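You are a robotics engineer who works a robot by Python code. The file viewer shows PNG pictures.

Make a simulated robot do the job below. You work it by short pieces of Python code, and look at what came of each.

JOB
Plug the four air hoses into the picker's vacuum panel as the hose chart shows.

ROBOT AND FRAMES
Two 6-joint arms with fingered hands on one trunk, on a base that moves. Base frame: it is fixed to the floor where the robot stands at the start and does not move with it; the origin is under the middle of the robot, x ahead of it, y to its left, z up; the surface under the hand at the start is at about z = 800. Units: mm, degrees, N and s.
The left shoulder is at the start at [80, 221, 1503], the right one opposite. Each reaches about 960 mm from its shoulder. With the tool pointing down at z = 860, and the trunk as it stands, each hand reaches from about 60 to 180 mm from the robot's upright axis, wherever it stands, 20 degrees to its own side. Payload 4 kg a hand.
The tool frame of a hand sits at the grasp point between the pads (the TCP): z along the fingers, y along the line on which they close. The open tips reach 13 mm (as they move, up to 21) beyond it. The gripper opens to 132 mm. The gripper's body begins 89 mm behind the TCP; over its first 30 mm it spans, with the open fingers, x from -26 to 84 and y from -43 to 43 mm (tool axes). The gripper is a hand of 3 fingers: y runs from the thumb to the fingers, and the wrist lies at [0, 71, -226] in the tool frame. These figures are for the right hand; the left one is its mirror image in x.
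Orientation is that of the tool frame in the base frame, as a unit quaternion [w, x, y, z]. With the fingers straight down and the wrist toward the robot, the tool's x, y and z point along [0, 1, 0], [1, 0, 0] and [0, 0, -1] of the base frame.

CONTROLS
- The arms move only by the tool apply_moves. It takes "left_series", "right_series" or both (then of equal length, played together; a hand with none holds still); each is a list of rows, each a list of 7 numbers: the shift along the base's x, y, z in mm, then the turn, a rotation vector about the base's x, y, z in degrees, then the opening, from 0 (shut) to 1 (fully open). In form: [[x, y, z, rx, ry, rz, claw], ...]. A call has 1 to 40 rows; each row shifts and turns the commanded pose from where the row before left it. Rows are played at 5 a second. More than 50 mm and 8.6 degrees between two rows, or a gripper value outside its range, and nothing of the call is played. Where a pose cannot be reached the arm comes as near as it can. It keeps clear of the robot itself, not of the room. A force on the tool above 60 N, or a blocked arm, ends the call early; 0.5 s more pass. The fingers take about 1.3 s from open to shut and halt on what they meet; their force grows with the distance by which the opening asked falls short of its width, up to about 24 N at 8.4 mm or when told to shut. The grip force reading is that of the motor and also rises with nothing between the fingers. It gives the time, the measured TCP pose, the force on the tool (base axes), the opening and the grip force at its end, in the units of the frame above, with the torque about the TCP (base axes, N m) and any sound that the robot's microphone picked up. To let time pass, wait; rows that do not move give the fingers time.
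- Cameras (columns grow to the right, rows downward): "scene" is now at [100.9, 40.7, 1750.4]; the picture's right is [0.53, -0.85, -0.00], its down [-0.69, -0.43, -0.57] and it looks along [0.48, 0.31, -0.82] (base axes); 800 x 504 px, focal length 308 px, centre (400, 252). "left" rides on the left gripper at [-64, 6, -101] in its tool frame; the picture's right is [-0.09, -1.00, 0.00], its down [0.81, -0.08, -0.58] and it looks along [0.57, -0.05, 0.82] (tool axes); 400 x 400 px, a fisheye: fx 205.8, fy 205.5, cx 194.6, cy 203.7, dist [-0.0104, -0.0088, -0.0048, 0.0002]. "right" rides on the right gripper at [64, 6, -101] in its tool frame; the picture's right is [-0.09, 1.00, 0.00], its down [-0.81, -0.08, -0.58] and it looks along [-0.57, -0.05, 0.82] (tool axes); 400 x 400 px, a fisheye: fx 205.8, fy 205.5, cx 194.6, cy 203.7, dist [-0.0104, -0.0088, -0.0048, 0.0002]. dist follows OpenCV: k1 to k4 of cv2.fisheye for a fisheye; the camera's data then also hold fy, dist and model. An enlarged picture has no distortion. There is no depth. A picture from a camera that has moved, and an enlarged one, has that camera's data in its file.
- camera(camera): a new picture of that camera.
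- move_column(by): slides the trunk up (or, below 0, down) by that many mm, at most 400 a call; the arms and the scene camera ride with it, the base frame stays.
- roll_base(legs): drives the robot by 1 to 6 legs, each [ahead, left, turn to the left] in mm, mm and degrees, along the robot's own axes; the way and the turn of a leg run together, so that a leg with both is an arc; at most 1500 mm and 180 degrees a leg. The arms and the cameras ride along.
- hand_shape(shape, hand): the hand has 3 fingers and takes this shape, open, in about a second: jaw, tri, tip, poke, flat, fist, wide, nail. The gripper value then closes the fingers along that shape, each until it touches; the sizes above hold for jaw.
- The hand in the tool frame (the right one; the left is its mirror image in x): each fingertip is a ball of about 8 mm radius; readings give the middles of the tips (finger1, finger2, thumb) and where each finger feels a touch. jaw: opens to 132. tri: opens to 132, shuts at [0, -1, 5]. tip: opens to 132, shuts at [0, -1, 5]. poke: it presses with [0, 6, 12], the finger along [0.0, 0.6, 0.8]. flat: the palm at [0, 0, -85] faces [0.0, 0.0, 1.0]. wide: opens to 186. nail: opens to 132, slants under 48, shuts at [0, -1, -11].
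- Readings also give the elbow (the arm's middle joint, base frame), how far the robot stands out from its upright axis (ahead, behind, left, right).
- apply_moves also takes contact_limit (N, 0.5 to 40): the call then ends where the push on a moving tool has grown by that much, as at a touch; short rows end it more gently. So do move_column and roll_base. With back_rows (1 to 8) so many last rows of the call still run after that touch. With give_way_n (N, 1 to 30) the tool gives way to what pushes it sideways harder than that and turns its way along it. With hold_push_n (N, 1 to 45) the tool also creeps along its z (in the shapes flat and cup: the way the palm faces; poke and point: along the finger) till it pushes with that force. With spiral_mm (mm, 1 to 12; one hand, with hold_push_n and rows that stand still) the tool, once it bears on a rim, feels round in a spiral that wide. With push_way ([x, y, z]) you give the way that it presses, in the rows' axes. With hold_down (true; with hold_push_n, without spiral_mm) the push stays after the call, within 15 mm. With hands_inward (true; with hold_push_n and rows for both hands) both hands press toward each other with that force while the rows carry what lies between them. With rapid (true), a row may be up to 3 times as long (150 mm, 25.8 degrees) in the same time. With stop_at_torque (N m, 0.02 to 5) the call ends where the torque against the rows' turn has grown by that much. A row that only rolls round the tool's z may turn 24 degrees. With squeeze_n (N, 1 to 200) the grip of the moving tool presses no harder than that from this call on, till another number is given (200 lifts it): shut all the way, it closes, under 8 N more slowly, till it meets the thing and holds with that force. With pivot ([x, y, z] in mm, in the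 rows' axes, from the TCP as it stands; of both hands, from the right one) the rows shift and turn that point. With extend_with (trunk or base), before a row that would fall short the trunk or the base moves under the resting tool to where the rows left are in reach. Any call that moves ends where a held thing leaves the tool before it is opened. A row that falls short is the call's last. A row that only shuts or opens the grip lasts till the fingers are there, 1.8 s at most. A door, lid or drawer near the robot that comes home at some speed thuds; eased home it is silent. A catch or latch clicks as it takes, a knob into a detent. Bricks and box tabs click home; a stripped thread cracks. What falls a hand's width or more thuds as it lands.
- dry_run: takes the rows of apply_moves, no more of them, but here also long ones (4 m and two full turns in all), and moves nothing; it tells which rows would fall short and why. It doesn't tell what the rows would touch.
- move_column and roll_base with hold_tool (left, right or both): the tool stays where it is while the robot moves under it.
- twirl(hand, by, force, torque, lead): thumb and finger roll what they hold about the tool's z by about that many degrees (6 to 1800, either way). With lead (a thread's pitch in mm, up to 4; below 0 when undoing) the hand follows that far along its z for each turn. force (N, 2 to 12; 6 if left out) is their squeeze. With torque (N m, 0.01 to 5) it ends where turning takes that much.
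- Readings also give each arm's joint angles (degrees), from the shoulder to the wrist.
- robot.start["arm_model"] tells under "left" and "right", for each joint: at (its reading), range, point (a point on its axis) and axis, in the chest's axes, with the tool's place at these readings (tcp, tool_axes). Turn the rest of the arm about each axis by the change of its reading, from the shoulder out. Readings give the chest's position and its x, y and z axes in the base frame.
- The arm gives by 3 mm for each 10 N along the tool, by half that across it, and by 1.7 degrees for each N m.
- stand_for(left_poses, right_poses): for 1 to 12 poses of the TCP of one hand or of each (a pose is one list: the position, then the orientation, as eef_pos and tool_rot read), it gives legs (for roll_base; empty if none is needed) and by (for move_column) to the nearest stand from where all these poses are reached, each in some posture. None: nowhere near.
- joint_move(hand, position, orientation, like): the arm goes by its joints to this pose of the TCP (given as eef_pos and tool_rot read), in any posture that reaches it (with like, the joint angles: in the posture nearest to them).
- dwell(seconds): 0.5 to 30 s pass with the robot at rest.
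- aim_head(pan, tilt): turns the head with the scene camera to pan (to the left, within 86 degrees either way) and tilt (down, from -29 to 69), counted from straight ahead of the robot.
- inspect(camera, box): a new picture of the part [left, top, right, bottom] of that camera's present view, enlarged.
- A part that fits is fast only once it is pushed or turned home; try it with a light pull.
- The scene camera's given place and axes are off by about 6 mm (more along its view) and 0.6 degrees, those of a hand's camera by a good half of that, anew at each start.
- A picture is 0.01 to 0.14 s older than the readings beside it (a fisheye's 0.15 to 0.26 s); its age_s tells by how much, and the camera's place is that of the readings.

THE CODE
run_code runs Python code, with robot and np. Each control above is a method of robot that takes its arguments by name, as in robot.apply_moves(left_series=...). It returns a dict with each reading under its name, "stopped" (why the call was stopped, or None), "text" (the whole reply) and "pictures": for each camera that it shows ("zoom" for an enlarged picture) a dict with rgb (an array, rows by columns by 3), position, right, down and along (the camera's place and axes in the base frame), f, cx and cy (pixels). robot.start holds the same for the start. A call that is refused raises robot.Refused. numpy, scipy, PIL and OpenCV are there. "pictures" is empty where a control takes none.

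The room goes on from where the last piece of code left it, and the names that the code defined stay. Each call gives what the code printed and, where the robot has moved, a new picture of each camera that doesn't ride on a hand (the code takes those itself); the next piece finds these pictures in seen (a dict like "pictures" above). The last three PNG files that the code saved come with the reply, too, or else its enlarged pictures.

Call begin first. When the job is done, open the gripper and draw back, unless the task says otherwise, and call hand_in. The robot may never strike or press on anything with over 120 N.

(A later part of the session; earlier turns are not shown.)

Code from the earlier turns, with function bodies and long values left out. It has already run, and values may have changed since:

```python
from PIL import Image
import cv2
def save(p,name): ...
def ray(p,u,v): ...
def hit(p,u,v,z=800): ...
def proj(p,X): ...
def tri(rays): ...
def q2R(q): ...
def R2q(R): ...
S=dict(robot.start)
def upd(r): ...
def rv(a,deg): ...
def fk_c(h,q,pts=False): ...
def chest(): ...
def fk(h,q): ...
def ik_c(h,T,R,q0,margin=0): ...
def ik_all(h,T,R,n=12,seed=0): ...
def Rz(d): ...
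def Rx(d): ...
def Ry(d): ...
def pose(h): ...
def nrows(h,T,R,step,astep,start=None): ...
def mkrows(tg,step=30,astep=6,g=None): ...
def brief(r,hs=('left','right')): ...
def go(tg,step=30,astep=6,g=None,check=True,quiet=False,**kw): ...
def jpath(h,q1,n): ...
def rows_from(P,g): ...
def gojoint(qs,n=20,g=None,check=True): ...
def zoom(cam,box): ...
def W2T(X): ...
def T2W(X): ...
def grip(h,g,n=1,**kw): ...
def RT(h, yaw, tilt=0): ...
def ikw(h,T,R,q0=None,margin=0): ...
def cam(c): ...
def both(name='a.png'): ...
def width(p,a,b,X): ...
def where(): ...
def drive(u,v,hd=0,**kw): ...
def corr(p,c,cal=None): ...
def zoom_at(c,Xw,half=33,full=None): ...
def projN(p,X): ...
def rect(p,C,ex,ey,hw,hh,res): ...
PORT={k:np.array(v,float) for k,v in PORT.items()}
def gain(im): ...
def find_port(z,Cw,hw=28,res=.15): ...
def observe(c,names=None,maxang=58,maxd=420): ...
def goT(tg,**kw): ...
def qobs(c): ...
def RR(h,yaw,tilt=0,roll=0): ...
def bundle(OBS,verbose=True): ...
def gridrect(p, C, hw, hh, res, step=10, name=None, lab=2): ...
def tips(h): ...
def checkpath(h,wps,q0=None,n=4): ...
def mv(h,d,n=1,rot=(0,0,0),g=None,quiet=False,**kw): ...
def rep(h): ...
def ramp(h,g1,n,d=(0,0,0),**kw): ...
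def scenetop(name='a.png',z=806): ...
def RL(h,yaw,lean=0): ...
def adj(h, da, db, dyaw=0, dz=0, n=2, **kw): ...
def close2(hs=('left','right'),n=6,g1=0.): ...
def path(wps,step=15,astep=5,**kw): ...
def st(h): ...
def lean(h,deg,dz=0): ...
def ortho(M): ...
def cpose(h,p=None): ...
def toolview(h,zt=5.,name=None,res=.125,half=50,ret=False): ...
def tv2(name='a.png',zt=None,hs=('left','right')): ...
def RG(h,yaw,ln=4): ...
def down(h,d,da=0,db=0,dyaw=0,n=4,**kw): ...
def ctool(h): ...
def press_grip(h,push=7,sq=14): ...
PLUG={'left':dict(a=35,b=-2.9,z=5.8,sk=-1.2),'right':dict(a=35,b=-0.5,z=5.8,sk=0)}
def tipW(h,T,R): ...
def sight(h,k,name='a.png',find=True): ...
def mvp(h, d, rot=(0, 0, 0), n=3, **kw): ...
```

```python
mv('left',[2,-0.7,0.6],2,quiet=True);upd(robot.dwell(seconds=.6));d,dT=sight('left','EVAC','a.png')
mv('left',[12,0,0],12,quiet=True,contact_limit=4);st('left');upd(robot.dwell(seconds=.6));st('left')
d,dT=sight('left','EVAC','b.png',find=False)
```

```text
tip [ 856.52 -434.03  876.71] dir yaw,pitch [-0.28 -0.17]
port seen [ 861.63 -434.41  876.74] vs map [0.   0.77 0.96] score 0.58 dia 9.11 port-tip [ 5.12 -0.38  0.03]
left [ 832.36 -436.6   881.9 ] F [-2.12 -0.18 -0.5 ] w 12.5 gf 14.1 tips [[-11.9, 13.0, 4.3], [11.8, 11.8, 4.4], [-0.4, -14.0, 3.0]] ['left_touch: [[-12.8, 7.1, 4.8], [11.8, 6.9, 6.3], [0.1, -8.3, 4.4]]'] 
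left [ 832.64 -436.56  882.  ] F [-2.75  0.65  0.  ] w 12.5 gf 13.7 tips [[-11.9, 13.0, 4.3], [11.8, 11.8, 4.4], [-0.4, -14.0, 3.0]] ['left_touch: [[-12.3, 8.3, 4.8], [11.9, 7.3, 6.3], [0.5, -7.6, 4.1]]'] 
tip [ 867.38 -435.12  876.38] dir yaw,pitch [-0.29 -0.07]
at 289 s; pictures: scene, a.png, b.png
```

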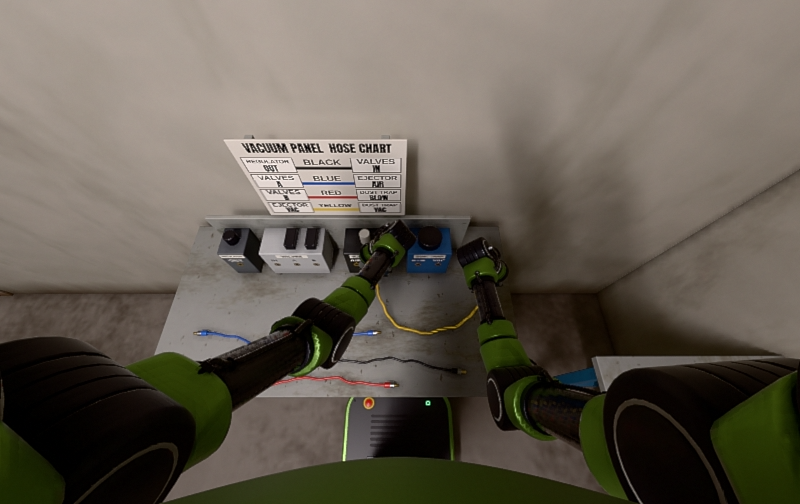

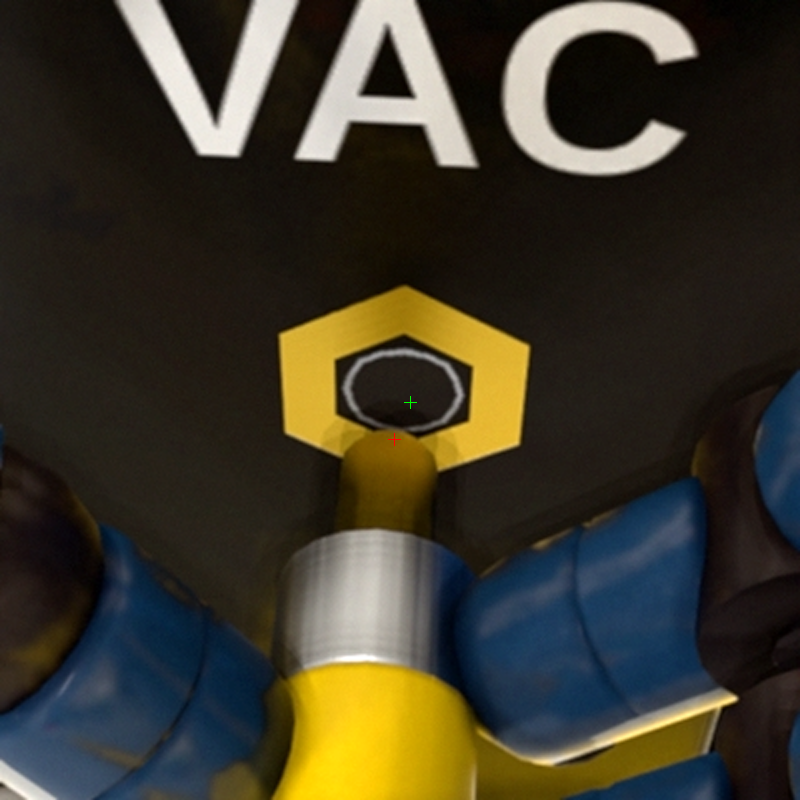

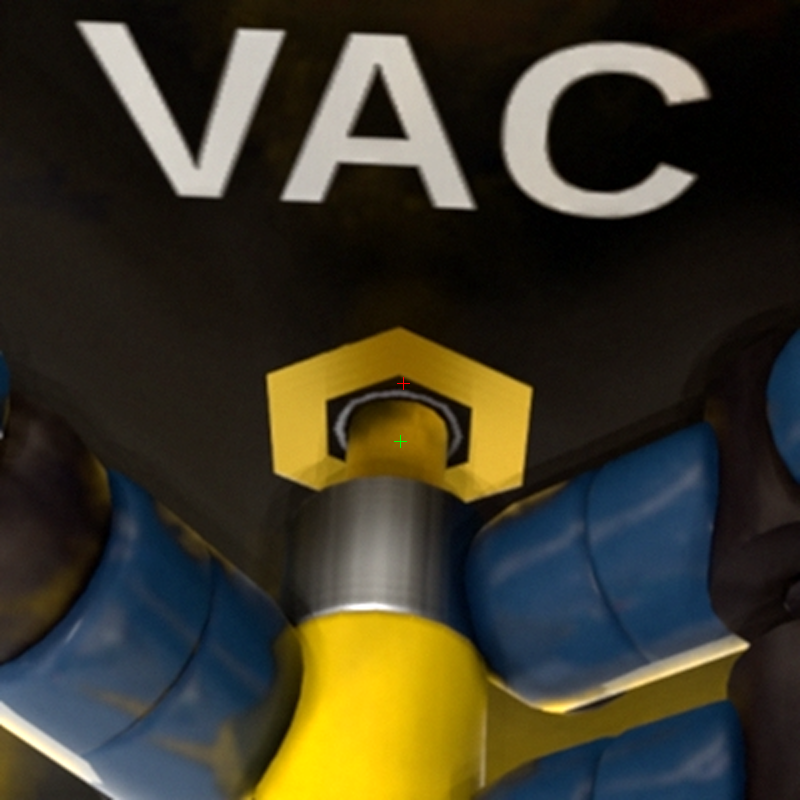

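```python
def depth(h):
    T,R=cpose(h);tp,_=tipW(h,T,R);return W2T(tp)
for k in range(6):
    mv('left',[1.5,0,0],2,quiet=True,contact_limit=8)
    s=S['stopped'];hd=[l for l in S['text'].split('\n') if 'heard' in l]
    upd(robot.dwell(seconds=.5));print(k,depth('left'),W2T(S['left_contact_force']),S['left_touch'],hd,[l for l in S['text'].split('\n') if 'heard' in l],s)
    if np.linalg.norm(S['left_contact_force'])>14: break
d,dT=sight('left','EVAC','b.png',find=False);toolview('left',5,'a.png');
```

```text
0 [ 869.34 -433.21  876.04] [-2.58 -0.47  0.8 ] [[-12.1, 7.4, 5.1], [10.8, 7.5, 6.6], [-0.6, -8.7, 3.6]] [] [] None
1 [ 869.6  -435.27  875.8 ] [-3.84  0.34 -0.4 ] [[-11.9, 8.3, 4.8], [11.6, 6.9, 6.4], [-0.5, -7.6, 4.0]] [] [] None
2 [ 871.5  -434.8   876.36] [-2.78 -0.07  0.3 ] [[-12.4, 7.6, 4.6], [11.2, 7.4, 6.3], [-0.3, -8.0, 3.6]] [] [] None
3 [ 872.81 -435.13  877.63] [-2.8  -0.43  0.3 ] [[-11.5, 6.7, 4.7], [10.7, 6.7, 5.5], [0.0, -7.7, 4.1]] [] [] None
4 [ 874.34 -435.14  876.79] [-5.95  0.52  0.7 ] [[-12.2, 7.9, 5.3], [11.2, 7.0, 5.9], [0.2, -8.4, 5.1]] [] [] None
5 [ 875.31 -435.17  877.21] [-8.04 -0.3   0.9 ] [[-12.0, 8.4, 5.3], [11.1, 6.9, 5.9], [0.7, -7.9, 3.5]] [] [] None
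tip [ 875.31 -435.17  877.21] dir yaw,pitch [-0.23 -0.29]
at 297 s; pictures: scene, b.png, a.png
```

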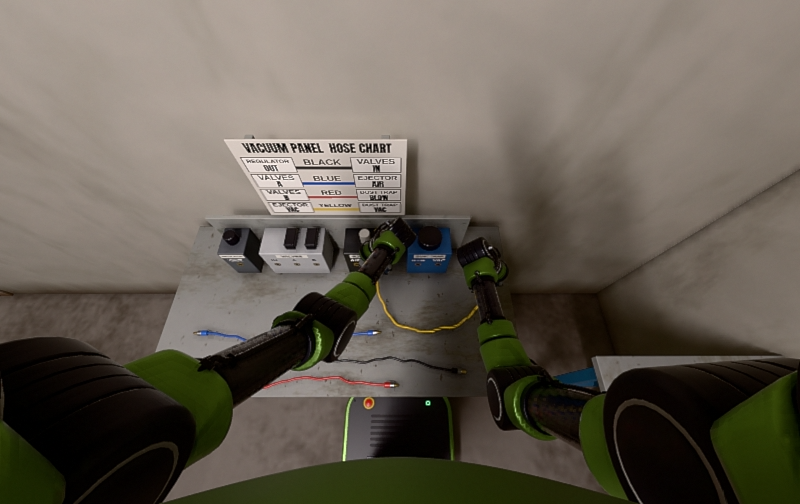

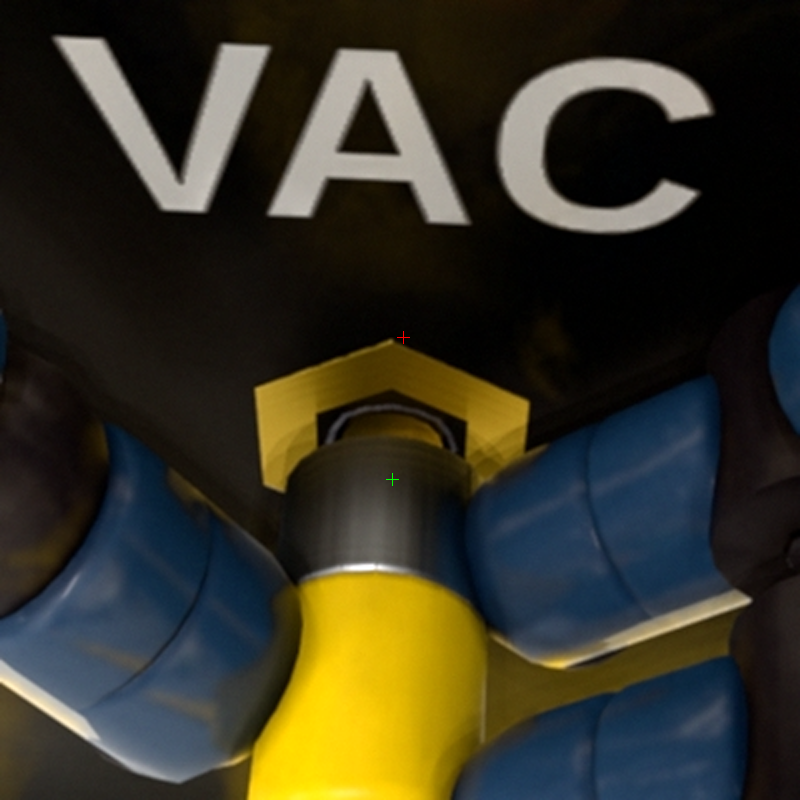

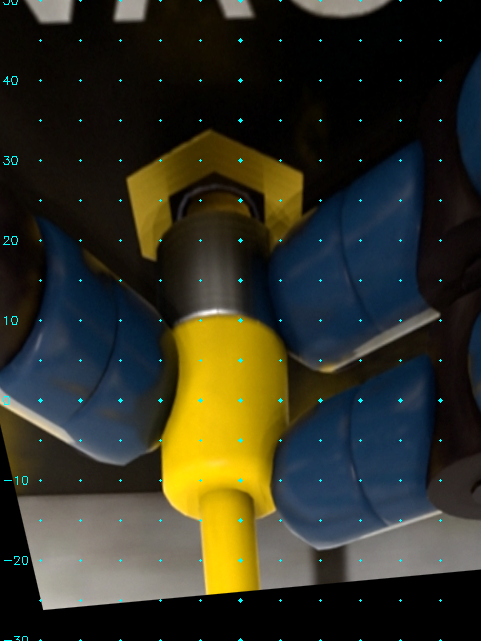

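```python
def heard(): return [l for l in S['text'].split('\n') if 'heard' in l]
grip('left',0.,4,squeeze_n=200);st('left')
for k in range(5):
    mv('left',[1.2,0,0],2,quiet=True,contact_limit=10)
    s=S['stopped'];hd=heard()
    upd(robot.dwell(seconds=.5));print(k,depth('left'),W2T(S['left_contact_force']),W2T(S['left_torque']),S['left_touch'],hd,heard(),s)
    if np.linalg.norm(S['left_contact_force'])>22 or hd or heard(): break
d,dT=sight('left','EVAC','b.png',find=False);toolview('left',5,'a.png');
```

```text
left [ 840.32 -435.74  883.  ] F [-8.23  0.96  0.9 ] w 12.7 gf 24.2 tips [[-11.9, 13.0, 4.3], [12.9, 12.0, 5.1], [0.2, -12.8, 3.1]] ['left_touch: [[-12.6, 7.9, 4.9], [10.8, 6.7, 6.2], [0.3, -7.4, 3.7]]'] 
0 [ 875.76 -434.97  876.92] [-8.4   0.22  1.5 ] [-0.    0.03  0.  ] [[-12.7, 7.4, 4.7], [11.3, 7.9, 5.6], [0.0, -8.2, 3.9]] [] [] None
1 [ 876.37 -434.59  875.28] [-10.92  -0.17   1.7 ] [ 0.03  0.04 -0.03] [[-12.4, 7.4, 4.5], [10.5, 6.0, 5.8], [-0.5, -7.2, 4.2]] [] [] None
2 [ 876.23 -434.18  876.29] [-13.21  -0.59   1.8 ] [-0.02  0.03 -0.01] [[-11.9, 8.1, 5.0], [10.7, 7.1, 5.5], [0.0, -8.2, 4.1]] [] [] None
3 [ 876.59 -434.27  875.88] [-13.63   0.7    2.6 ] [-0.02  0.04  0.02] [[-12.6, 8.5, 5.2], [11.0, 7.5, 5.7], [-0.3, -7.5, 3.4]] [] [] None
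4 [ 879.44 -434.54  876.95] [-12.56  -0.2    0.6 ] [-0.01 -0.09 -0.09] [[-12.1, 8.4, 5.1], [10.7, 6.9, 6.5], [0.1, -7.9, 4.3]] [] [] None
tip [ 879.44 -434.54  876.95] dir yaw,pitch [-0.36 -0.38]
at 303 s; pictures: scene, b.png, a.png
```

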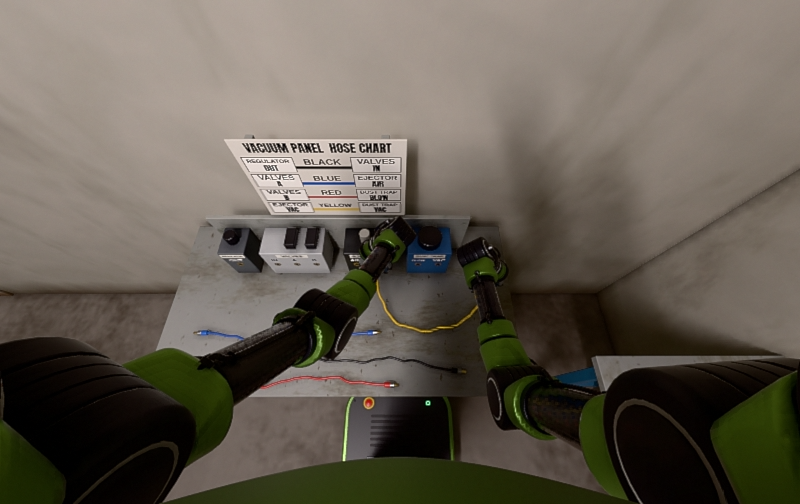

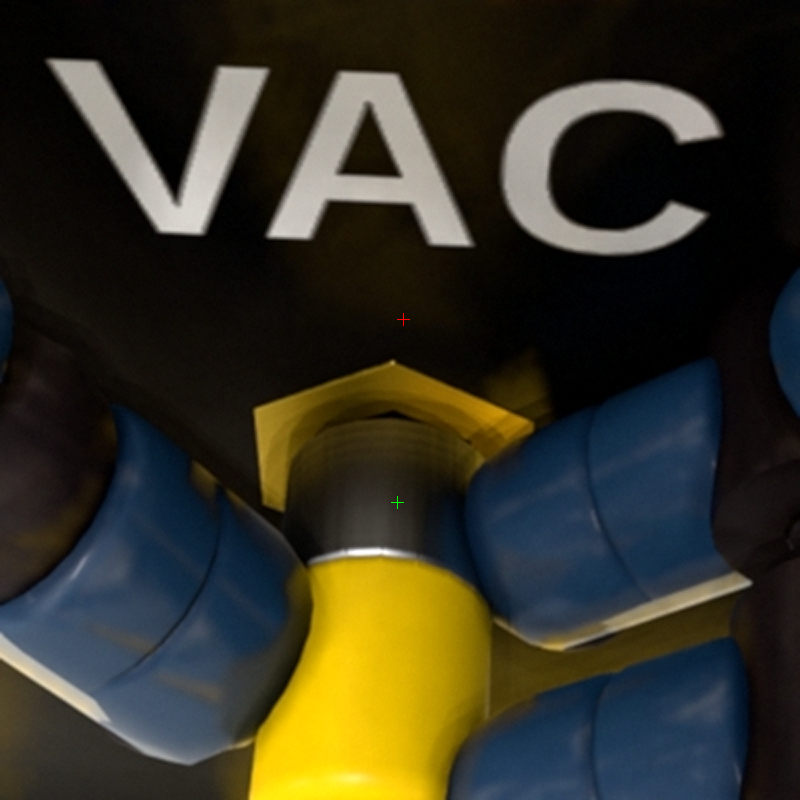

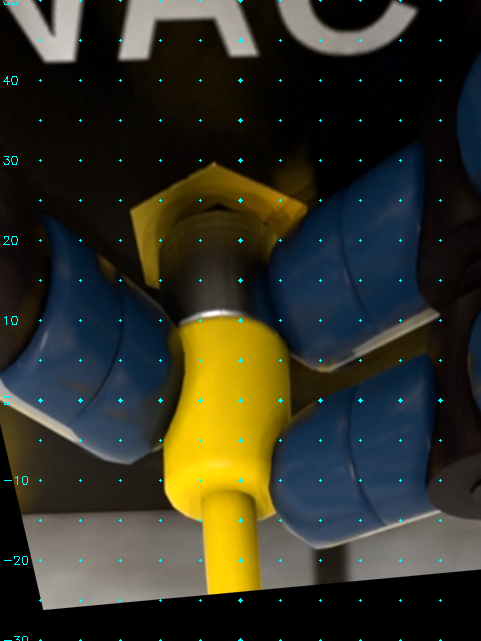

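```python
print(S['text'])
for k in range(2):
    mv('left',[1.2,0,0],2,quiet=True,contact_limit=10)
    s=S['stopped'];hd=heard()
    upd(robot.dwell(seconds=.5));print(k,depth('left'),W2T(S['left_contact_force']),W2T(S['left_torque']),S['left_touch'],hd,heard(),s)
i0=toolview('left',5)
for k in range(10):
    mv('left',[-1,0,0],2,quiet=True)
    hd=heard()
    upd(robot.dwell(seconds=.5));F=W2T(S['left_contact_force']);print(k,depth('left'),F,hd,heard())
    if F[0]>6: break
i1=toolview('left',5);Image.fromarray(np.hstack([i0,i1])).save('a.png')
```

```text
t: 303.3
left_eef_pos: [938.3, 147.6, 881.5]
left_tool_rot: [0.0, 0.954, 0.298, -0.001]
left_contact_force: [-10.0, -7.6, 0.6]
left_mean force: [-9.99, -7.79, 1.0]
left_torque: [0.05, -0.08, -0.09]
left_grip_width: 12.8
left_finger_force: 24.2
left_shape: jaw
left_fingertips: [[-11.9, 13.0, 4.3], [12.9, 12.0, 5.1], [0.2, -12.8, 3.1]]
left_touch: [[-12.1, 8.4, 5.1], [10.7, 6.9, 6.5], [0.1, -7.9, 4.3]]
left_joint angles: [-25.8, 24.8, 0.0, 46.1, -35.9, -90.0, -59.6]
left_elbow: [670.9, 34.5, 1258.9]
right_eef_pos: [1082.4, -165.4, 890.1]
right_tool_rot: [-0.002, -0.311, 0.95, 0.0]
right_contact_force: [0.2, 0.8, -1.4]
right_mean force: [-0.11, -0.22, -0.44]
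right_torque: [0.02, -0.03, 0.0]
right_grip_width: 12.4
right_finger_force: 13.8
right_shape: jaw
right_fingertips: [[12.6, 13.0, 5.0], [-12.4, 12.8, 4.6], [-0.2, -13.8, 3.9]]
right_touch: [[12.2, 7.9, 5.3], [-12.1, 7.6, 5.4], [0.1, -7.1, 5.3]]
right_joint angles: [-4.0, 2.6, 0.0, 78.4, -39.9, -85.8, -81.3]
right_elbow: [786.8, -319.5, 1209.1]
trunk travel left (down, up): [-833.0, 7.0]
robot x, y, heading: [548.9, -226.0, 36.2]
stands out: [588.0, 290.0, 316.0, 324.0]
chest position: [551.5, -227.3, 1579.6]
chest axes: [[0.8067, 0.591, -0.0005], [-0.591, 0.8067, 0.0005], [0.0007, -0.0001, 1.0]]
head pan, tilt: [0.0, 62.0]
0 [ 878.82 -433.32  876.61] [-14.76   0.17   1.7 ] [ 0.02 -0.18 -0.18] [[-11.6, 8.6, 4.8], [12.8, 7.3, 5.8], [-0.4, -8.3, 3.9]] ['heard: snap'] [] None
1 [ 878.95 -433.38  876.6 ] [-16.64  -0.19   0.7 ] [-0.02 -0.25 -0.2 ] [[-11.7, 7.9, 5.3], [12.1, 8.3, 6.2], [0.1, -8.2, 3.3]] [] [] None
0 [ 878.96 -433.39  876.61] [-16.48  -0.3    3.2 ] [] []
1 [ 878.89 -433.41  876.51] [-13.7   -0.24   2.5 ] [] []
2 [ 878.06 -433.3   875.56] [-9.69  0.66  2.3 ] [] []
3 [ 878.01 -433.13  875.7 ] [-7.46 -1.71  1.  ] [] []
4 [ 877.88 -433.22  875.75] [-5.54 -0.28  1.2 ] [] []
5 [ 877.86 -434.11  877.02] [-3.95  0.54  0.2 ] [] []
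6 [ 877.74 -434.01  877.16] [-1.07 -0.95 -2.  ] [] []
7 [ 877.67 -434.04  877.15] [-0.83  0.73  0.1 ] [] []
8 [ 877.52 -433.98  877.38] [ 4.41  0.6  -2.  ] [] []
9 [ 878.22 -434.41  876.38] [ 7.42 -0.37 -1.6 ] [] []
at 318 s; pictures: scene, a.png
```

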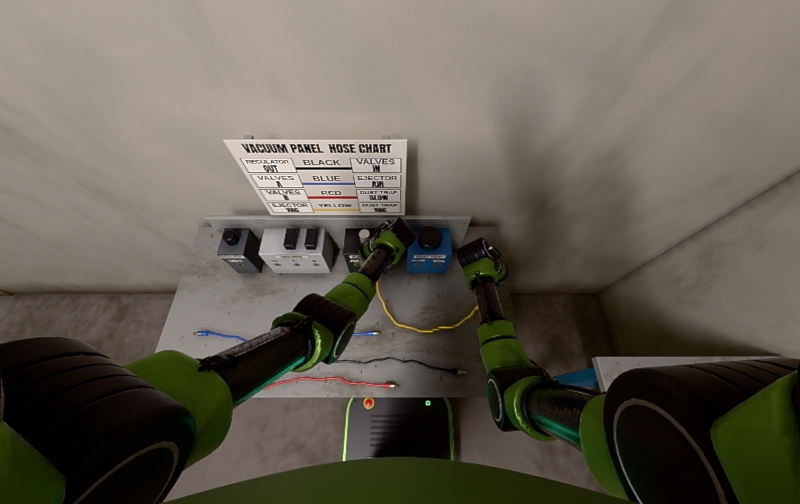

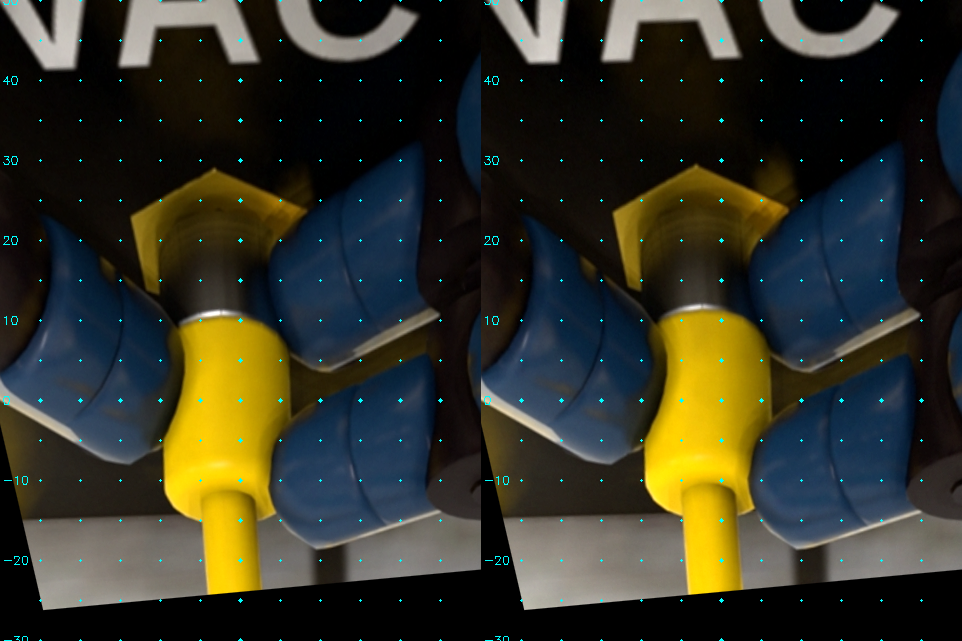

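```python
mv('left',[2.2,0,0],2,quiet=True);ramp('left',0.22,3);upd(robot.dwell(seconds=.4))
mv('left',[-12,0,4],3,quiet=True);mv('left',[-25,0,45],5,quiet=True);st('left')
upd(robot.dwell(seconds=.4));sight('left','EVAC','b.png',find=False)
path([{'left':([740,-250,940],RL('left',-90,0))}],step=25)
path([{'right':([790,-640,882],RL('right',90,0))}],step=12)
upd(robot.dwell(seconds=.7));st('right');toolview('right',5,'c.png');d,dT=sight('right','DVAC')
```

```text
left T [ 843.72 -436.01  882.2 ] F [-0.47 -0.64 -0.5 ] Tq [ 0.02  0.01 -0.02] w 28.2 gf 0.1
  > left_touch: [-, [19.2, 34.6, -66.9], -]
  > right_touch: [[12.2, 7.9, 5.6], [-11.2, 6.3, 5.2], [0.2, -8.1, 4.8]]
Traceback (most recent call last):
  File "code58", line 1, in <module>
    mv('left',[2.2,0,0],2,quiet=True);ramp('left',0.22,3);upd(robot.dwell(seconds=.4))
                                                              ~~~~~~~~~~~^^^^^^^^^^^^
Refused: 0.4 is not a number from 0.5 to 30
at 321 s; pictures: scene
```

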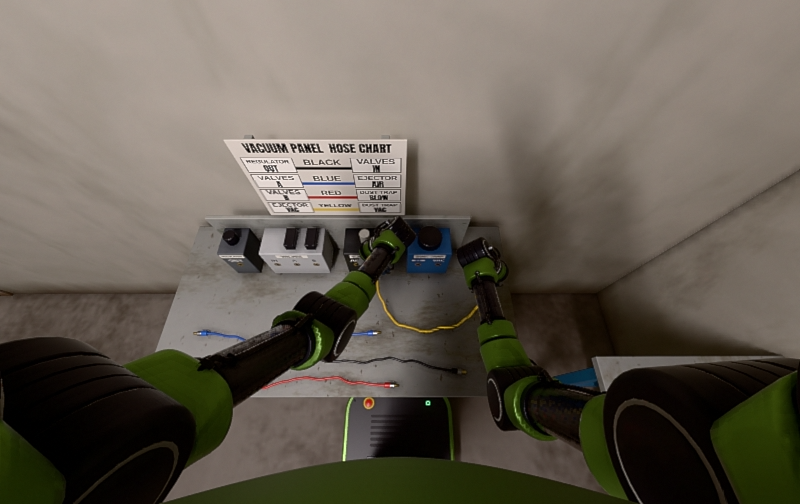

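```python
mv('left',[-12,0,4],3,quiet=True);mv('left',[-25,0,45],5,quiet=True);st('left')
upd(robot.dwell(seconds=.5));sight('left','EVAC','b.png',find=False)
path([{'left':([740,-250,940],RL('left',-90,0))}],step=25)
path([{'right':([790,-640,882],RL('right',90,0))}],step=12)
upd(robot.dwell(seconds=.7));st('right');toolview('right',5,'c.png');d,dT=sight('right','DVAC')
```

```text
left [ 805.62 -436.69  932.2 ] F [0.06 0.08 0.  ] w 28.2 gf 0.1 tips [[-11.9, 22.6, 4.9], [12.0, 22.4, 4.5], [0.3, -23.4, 4.2]] [] 
tip [ 841.16 -435.25  925.97] dir yaw,pitch [-0.2  -0.12]
left [ 741.   -248.14  940.4 ] F [-0.04  0.28  0.1 ] 28.2 0.1 [ -5.  -4.  95. -40. -94. -86.]
right [ 789.24 -639.56  883.  ] F [-0.17 -0.74 -0.8 ] 12.4 13.9 [-22.  10.  68. -37. -94. -65.]
right [ 789.61 -640.08  883.2 ] F [ 0.5 -0.5 -0.6] w 12.4 gf 14.3 tips [[12.6, 13.0, 5.0], [-12.4, 12.8, 4.6], [-0.2, -13.8, 3.9]] ['right_touch: [[12.1, 6.9, 5.3], [-11.9, 7.5, 4.9], [0.6, -8.2, 5.8]]'] 
tip [ 823.52 -639.63  876.68] dir yaw,pitch [-0.   -0.01]
port seen [ 861.43 -639.29  876.5 ] vs map [0.   0.61 0.72] score 0.7 dia 8.87 port-tip [37.91  0.33 -0.19]
at 330 s; pictures: scene, b.png, c.png, a.png
```

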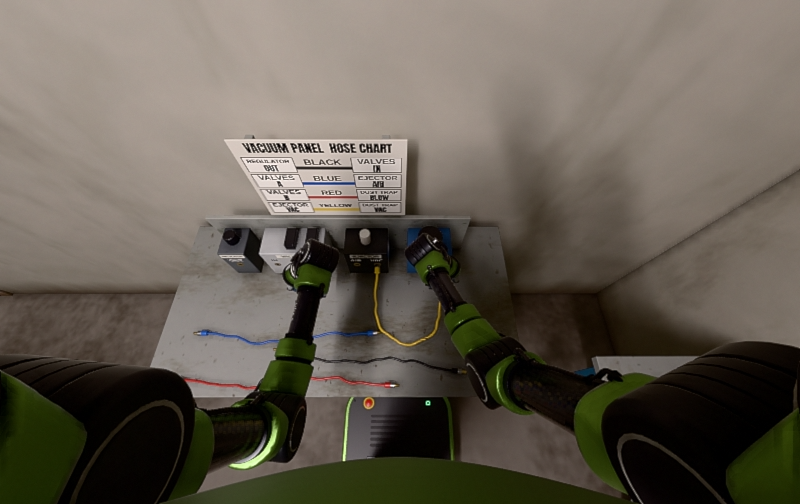

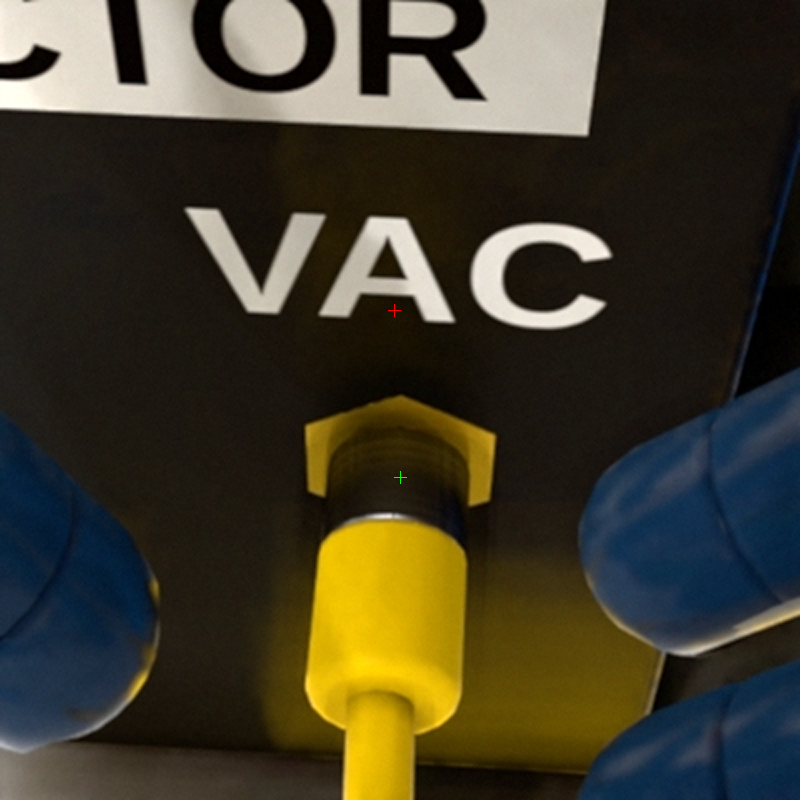

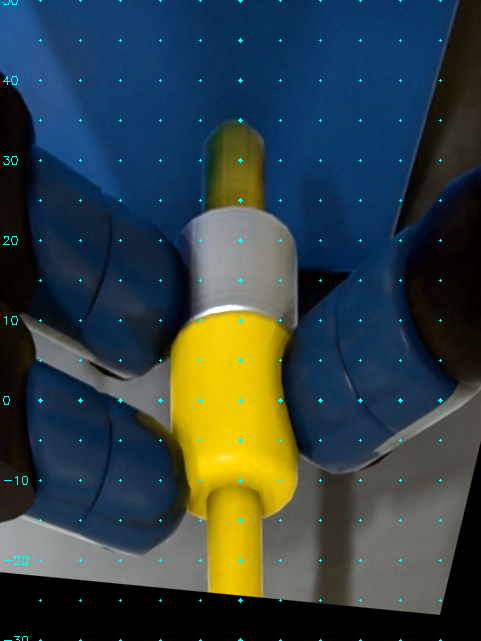

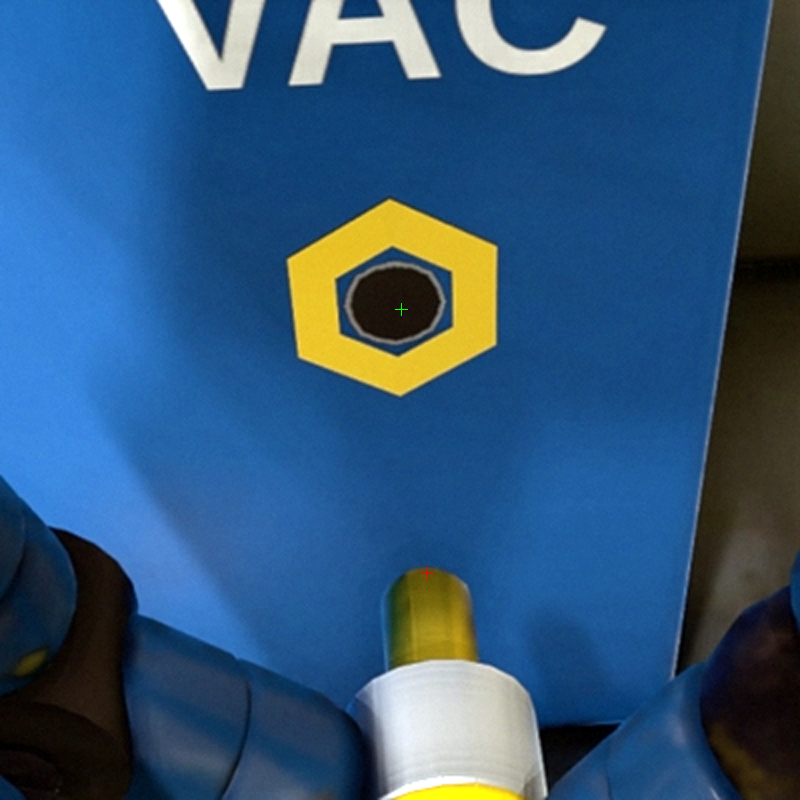

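```python
PLUG['right'].update(b=-0.8)
def approach(h,k,pitch=1.2,gap=5.5):
    d,dT=sight(h,k,None)
    yaw,p=np.degrees(dT[1:])
    mvp(h,[d[0]-gap-1,d[1],d[2]],rot=(0,p-pitch,-yaw),n=max(2,int(d[0]/5)));upd(robot.dwell(seconds=.7))
    for it in range(3):
        d,dT=sight(h,k,'a.png')
        if max(abs(d[1]),abs(d[2]))<0.55: break
        if max(abs(d[1]),abs(d[2]))>4: raise RuntimeError('odd')
        mv(h,[0,d[1]*.9,d[2]*.9],1,quiet=True);upd(robot.dwell(seconds=.7))
    return d
def feed(h,k,d):
    mv(h,[d[0]+8,0,0],14,quiet=True,contact_limit=5.5);s=S['stopped'];upd(robot.dwell(seconds=.5))
    print('fed',depth(h),W2T(S[h+'_contact_force']),s);sight(h,k,'b.png',find=False)
d=approach('right','DVAC');feed('right','DVAC',d)
```

```text
tip [ 823.52 -639.33  876.68] dir yaw,pitch [-0.   -0.01]
port seen [ 861.43 -639.3   876.49] vs map [0.   0.61 0.72] score 0.71 dia 8.88 port-tip [37.91  0.03 -0.19]
tip [ 855.62 -639.84  877.69] dir yaw,pitch [0.04 1.25]
port seen [ 861.43 -640.06  877.57] vs map [ 0.   -0.16  1.79] score 0.6 dia 8.78 port-tip [ 5.82 -0.22 -0.13]
fed [ 867.14 -639.99  876.82] [-2.31 -0.78 -1.1 ] None
tip [ 867.14 -639.99  876.82] dir yaw,pitch [-0.14  1.04]
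at 336 s; pictures: scene, a.png, b.png
```

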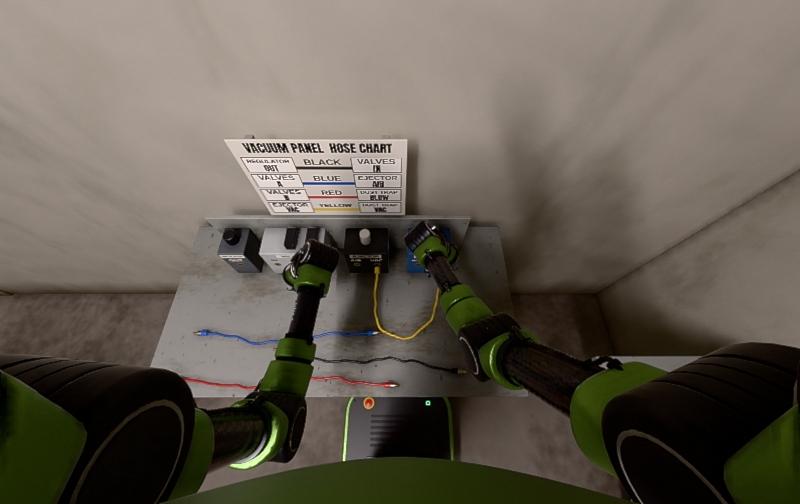

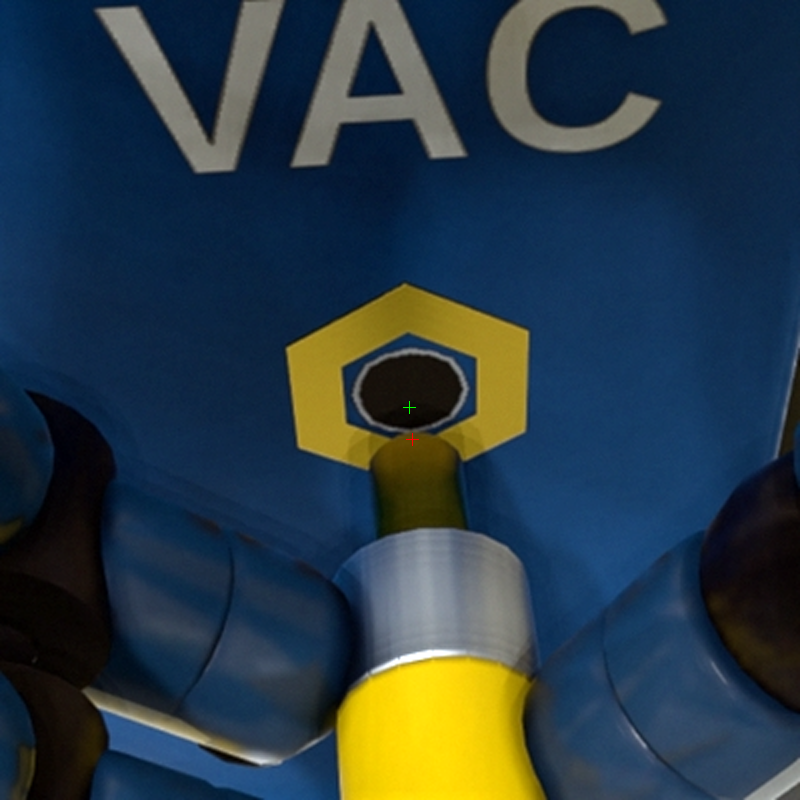

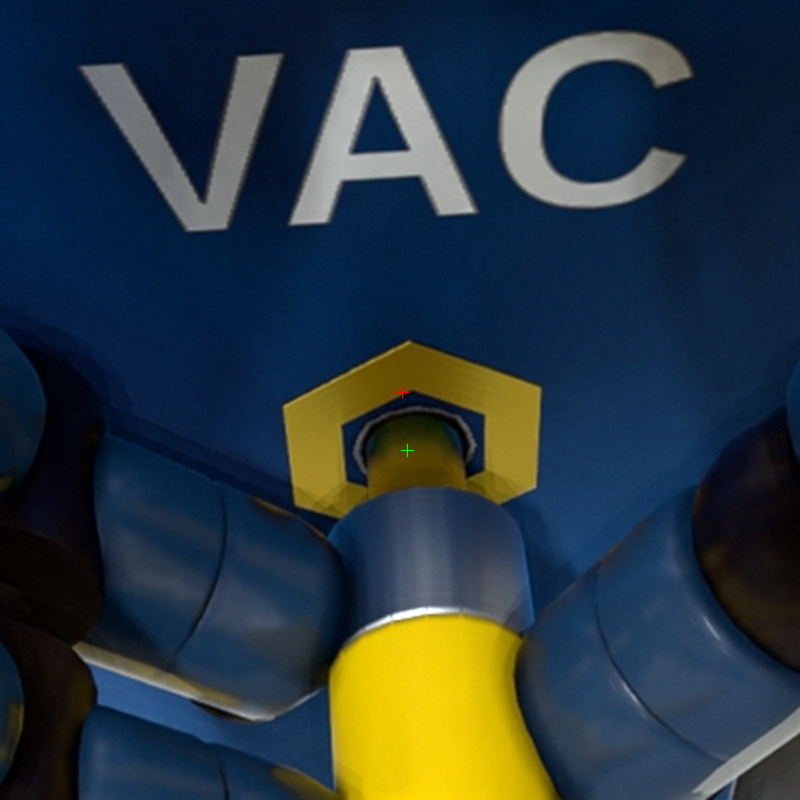

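```python
def seat(h,k,fmax=24):
    mv(h,[3,0,0],3,quiet=True,contact_limit=6)
    grip(h,0.,3,squeeze_n=200);snap=False
    for i in range(16):
        mv(h,[1.5,0,0],2,quiet=True);hd=heard();s=S['stopped']
        upd(robot.dwell(seconds=.5));hd+=heard();F=W2T(S[h+'_contact_force']);print(i,depth(h),F,hd,s or '')
        if any('snap' in x for x in hd): snap=True;break
        if np.linalg.norm(F)>fmax or s: break
    i0=toolview(h,5)
    if snap:
        mv(h,[0.7,0,0],1,quiet=True);upd(robot.dwell(seconds=.5));F=W2T(S[h+'_contact_force'])
        mv(h,[F[0]/2.7,0,0],4,quiet=True)
        for i in range(8):
            mv(h,[-1,0,0],1,quiet=True);hd=heard();upd(robot.dwell(seconds=.5));F=W2T(S[h+'_contact_force']);print('pull',depth(h),F,hd+heard())
            if F[0]>6: break
        i1=toolview(h,5);Image.fromarray(np.hstack([i0,i1])).save('a.png')
        mv(h,[F[0]/3,0,0],2,quiet=True)
    else: Image.fromarray(i0).save('a.png')
    return snap
print(seat('right','DVAC'))
```

```text
0 [ 873.96 -640.01  877.6 ] [-4.39 -0.74 -0.9 ] [] 
1 [ 874.44 -639.9   877.37] [-4.8   0.05 -1.3 ] [] 
2 [ 873.47 -639.67  876.21] [-7.69 -0.68 -0.4 ] [] 
3 [ 875.01 -640.59  875.96] [-8.37  0.94  0.8 ] [] 
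4 [ 875.47 -638.52  875.49] [-11.32   0.13   1.1 ] [] 
5 [ 875.71 -638.54  875.88] [-11.33   0.63   0.1 ] [] 
6 [ 875.29 -638.68  877.07] [-13.21   0.77  -0.4 ] [] 
7 [ 878.29 -639.38  876.05] [-12.91   0.67  -0.5 ] [] 
8 [ 877.73 -639.25  875.55] [-15.15   1.33  -0.3 ] [] 
9 [ 879.46 -639.88  875.42] [-18.78   0.27   0.5 ] ['heard: snap'] 
pull [ 878.15 -640.22  876.88] [-2.31 -1.28 -3.6 ] []
pull [ 877.9  -640.25  877.15] [ 2.43 -1.42 -3.8 ] []
pull [ 877.87 -640.2   877.09] [ 1.85 -1.36 -2.  ] []
pull [ 878.3  -639.76  876.  ] [ 4.83 -1.19 -2.9 ] []
pull [ 878.22 -639.68  876.47] [ 5.86 -2.32 -2.9 ] []
pull [ 878.11 -639.65  876.59] [ 9.16 -2.39 -3.8 ] []
True
at 359 s; pictures: scene, a.png
```

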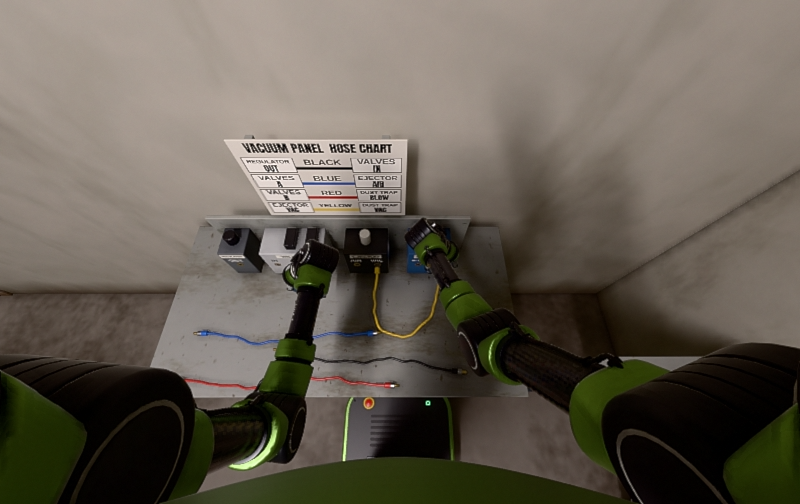

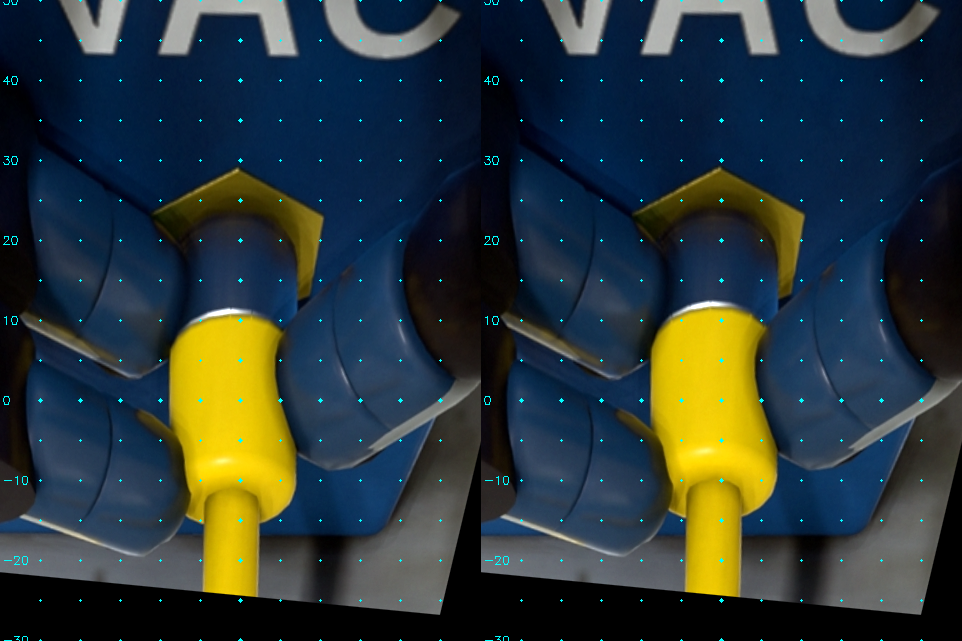

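```python
def release(h,k):
    ramp(h,0.22,3);upd(robot.dwell(seconds=.5))
    mv(h,[-10,0,4],3,quiet=True);mv(h,[-25,0,50],5,quiet=True);st(h)
    upd(robot.dwell(seconds=.5));sight(h,k,'b.png',find=False)
release('right','DVAC')
path([{'right':([730,-780,940],RL('right',85,0)),'left':([730,-230,940],RL('left',-85,0))}],step=25)
drive(215,-148)
upd(robot.dwell(seconds=.5));zz=scenetop('a.png')
```

```text
right T [ 843.76 -641.02  882.2 ] F [-1.35 -1.49 -0.6 ] Tq [-0.02 -0.02  0.06] w 31.8 gf 0.1
  > right_touch: [-, [-20.4, 40.1, -10.5], -]
right [ 807.27 -640.02  936.7 ] F [0.61 0.67 0.2 ] w 29.9 gf 0.0 tips [[12.1, 21.6, 5.8], [-11.9, 21.7, 5.2], [-0.9, -24.1, 4.7]] [] 
tip [ 841.7  -641.07  932.33] dir yaw,pitch [0.06 1.38]
right [ 728.86 -780.21  939.8 ] F [-0.5 -0.5 -0.4] 29.9 0.0 [ -3.  -5.  95. -40. -95. -84.]
left [ 728.65 -231.    938.7 ] F [-0.11 -1.16  0.5 ] 28.2 0.0 [ -2.  -6.  96. -40. -94. -84.]
robot (array([ 214.89, -144.95]), -0.29999999999999716) None [636.31 128.92 941.1 ] [ 634.56 -421.09  938.5 ]
at 371 s; pictures: scene, b.png, a.png
```

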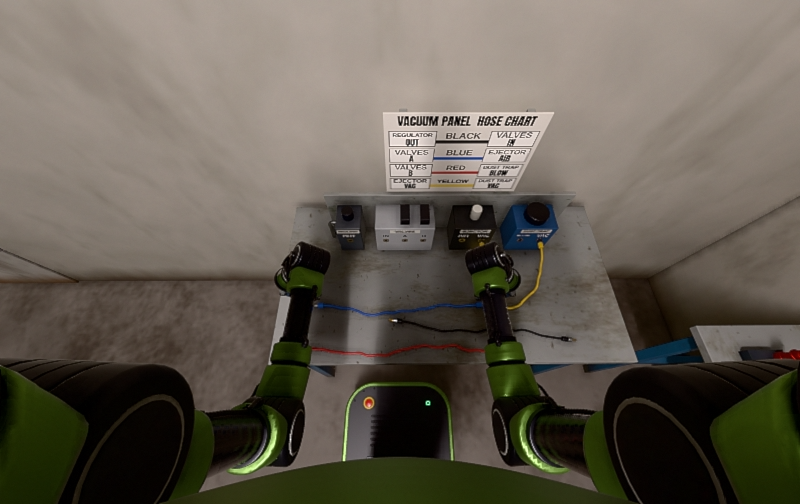

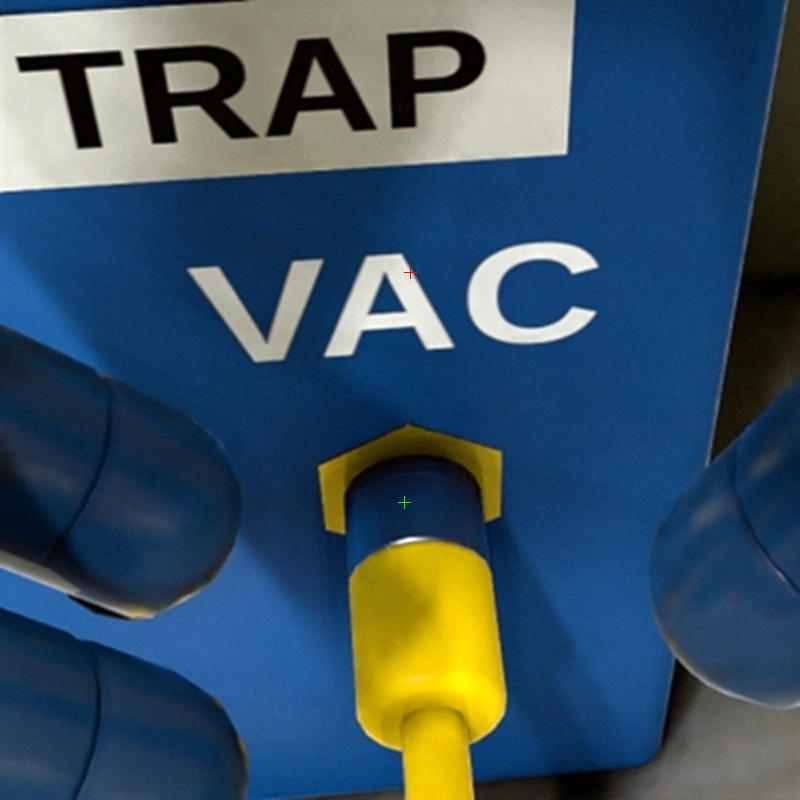

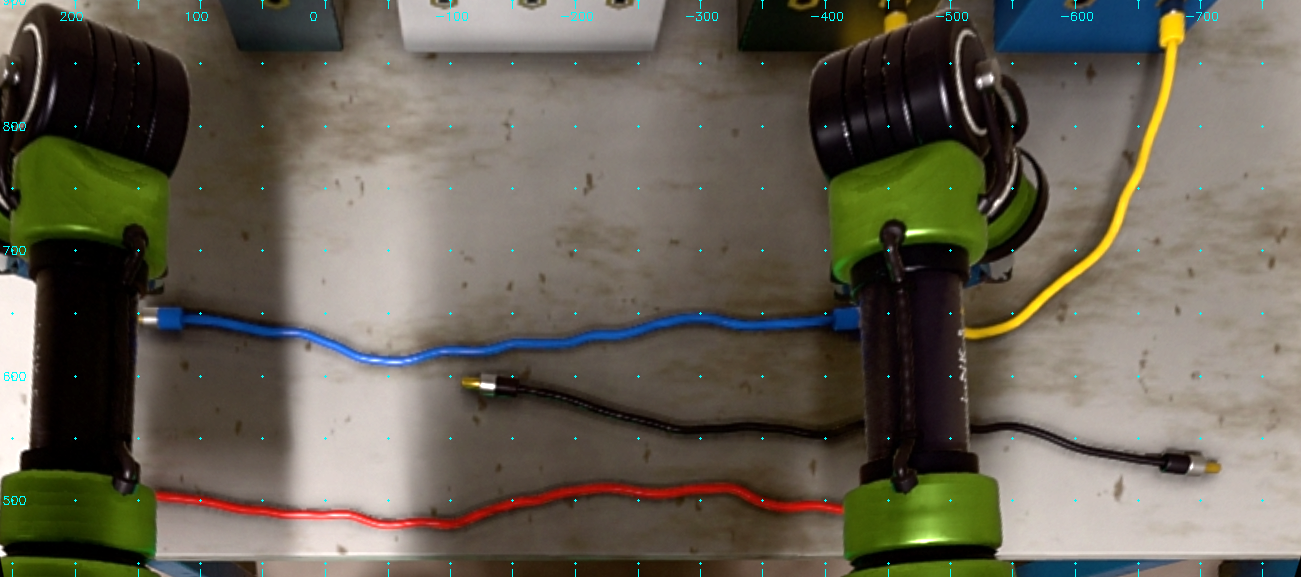

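```python
path([{'left':([640,125,875],RL('left',-45,3)),'right':([640,-412,875],RL('right',45,3))}],step=15)
upd(robot.dwell(seconds=.6))
def plugview(h,C,name=None):
    z=corr(zoom_at(h,T2W([*C,808]),65),h);return gridrect(z,[*C,808.3],55,45,.15,name=name)
Image.fromarray(np.hstack([plugview('left',[646,130]),plugview('right',[648,-425])])).save('a.png');a,b=both('b.png')
```

```text
left [640.53 122.84 872.9 ] F [ 0.17  0.74 -0.2 ] 28.2 0.1 [  -0.    2.   76.  -28. -105.  -45.]
right [ 639.33 -411.56  874.1 ] F [ 0.69  0.61 -0.1 ] 29.9 0.0 [  -1.    2.   76.  -28. -105.  -44.]
at 374 s; pictures: scene, a.png, b.png
```

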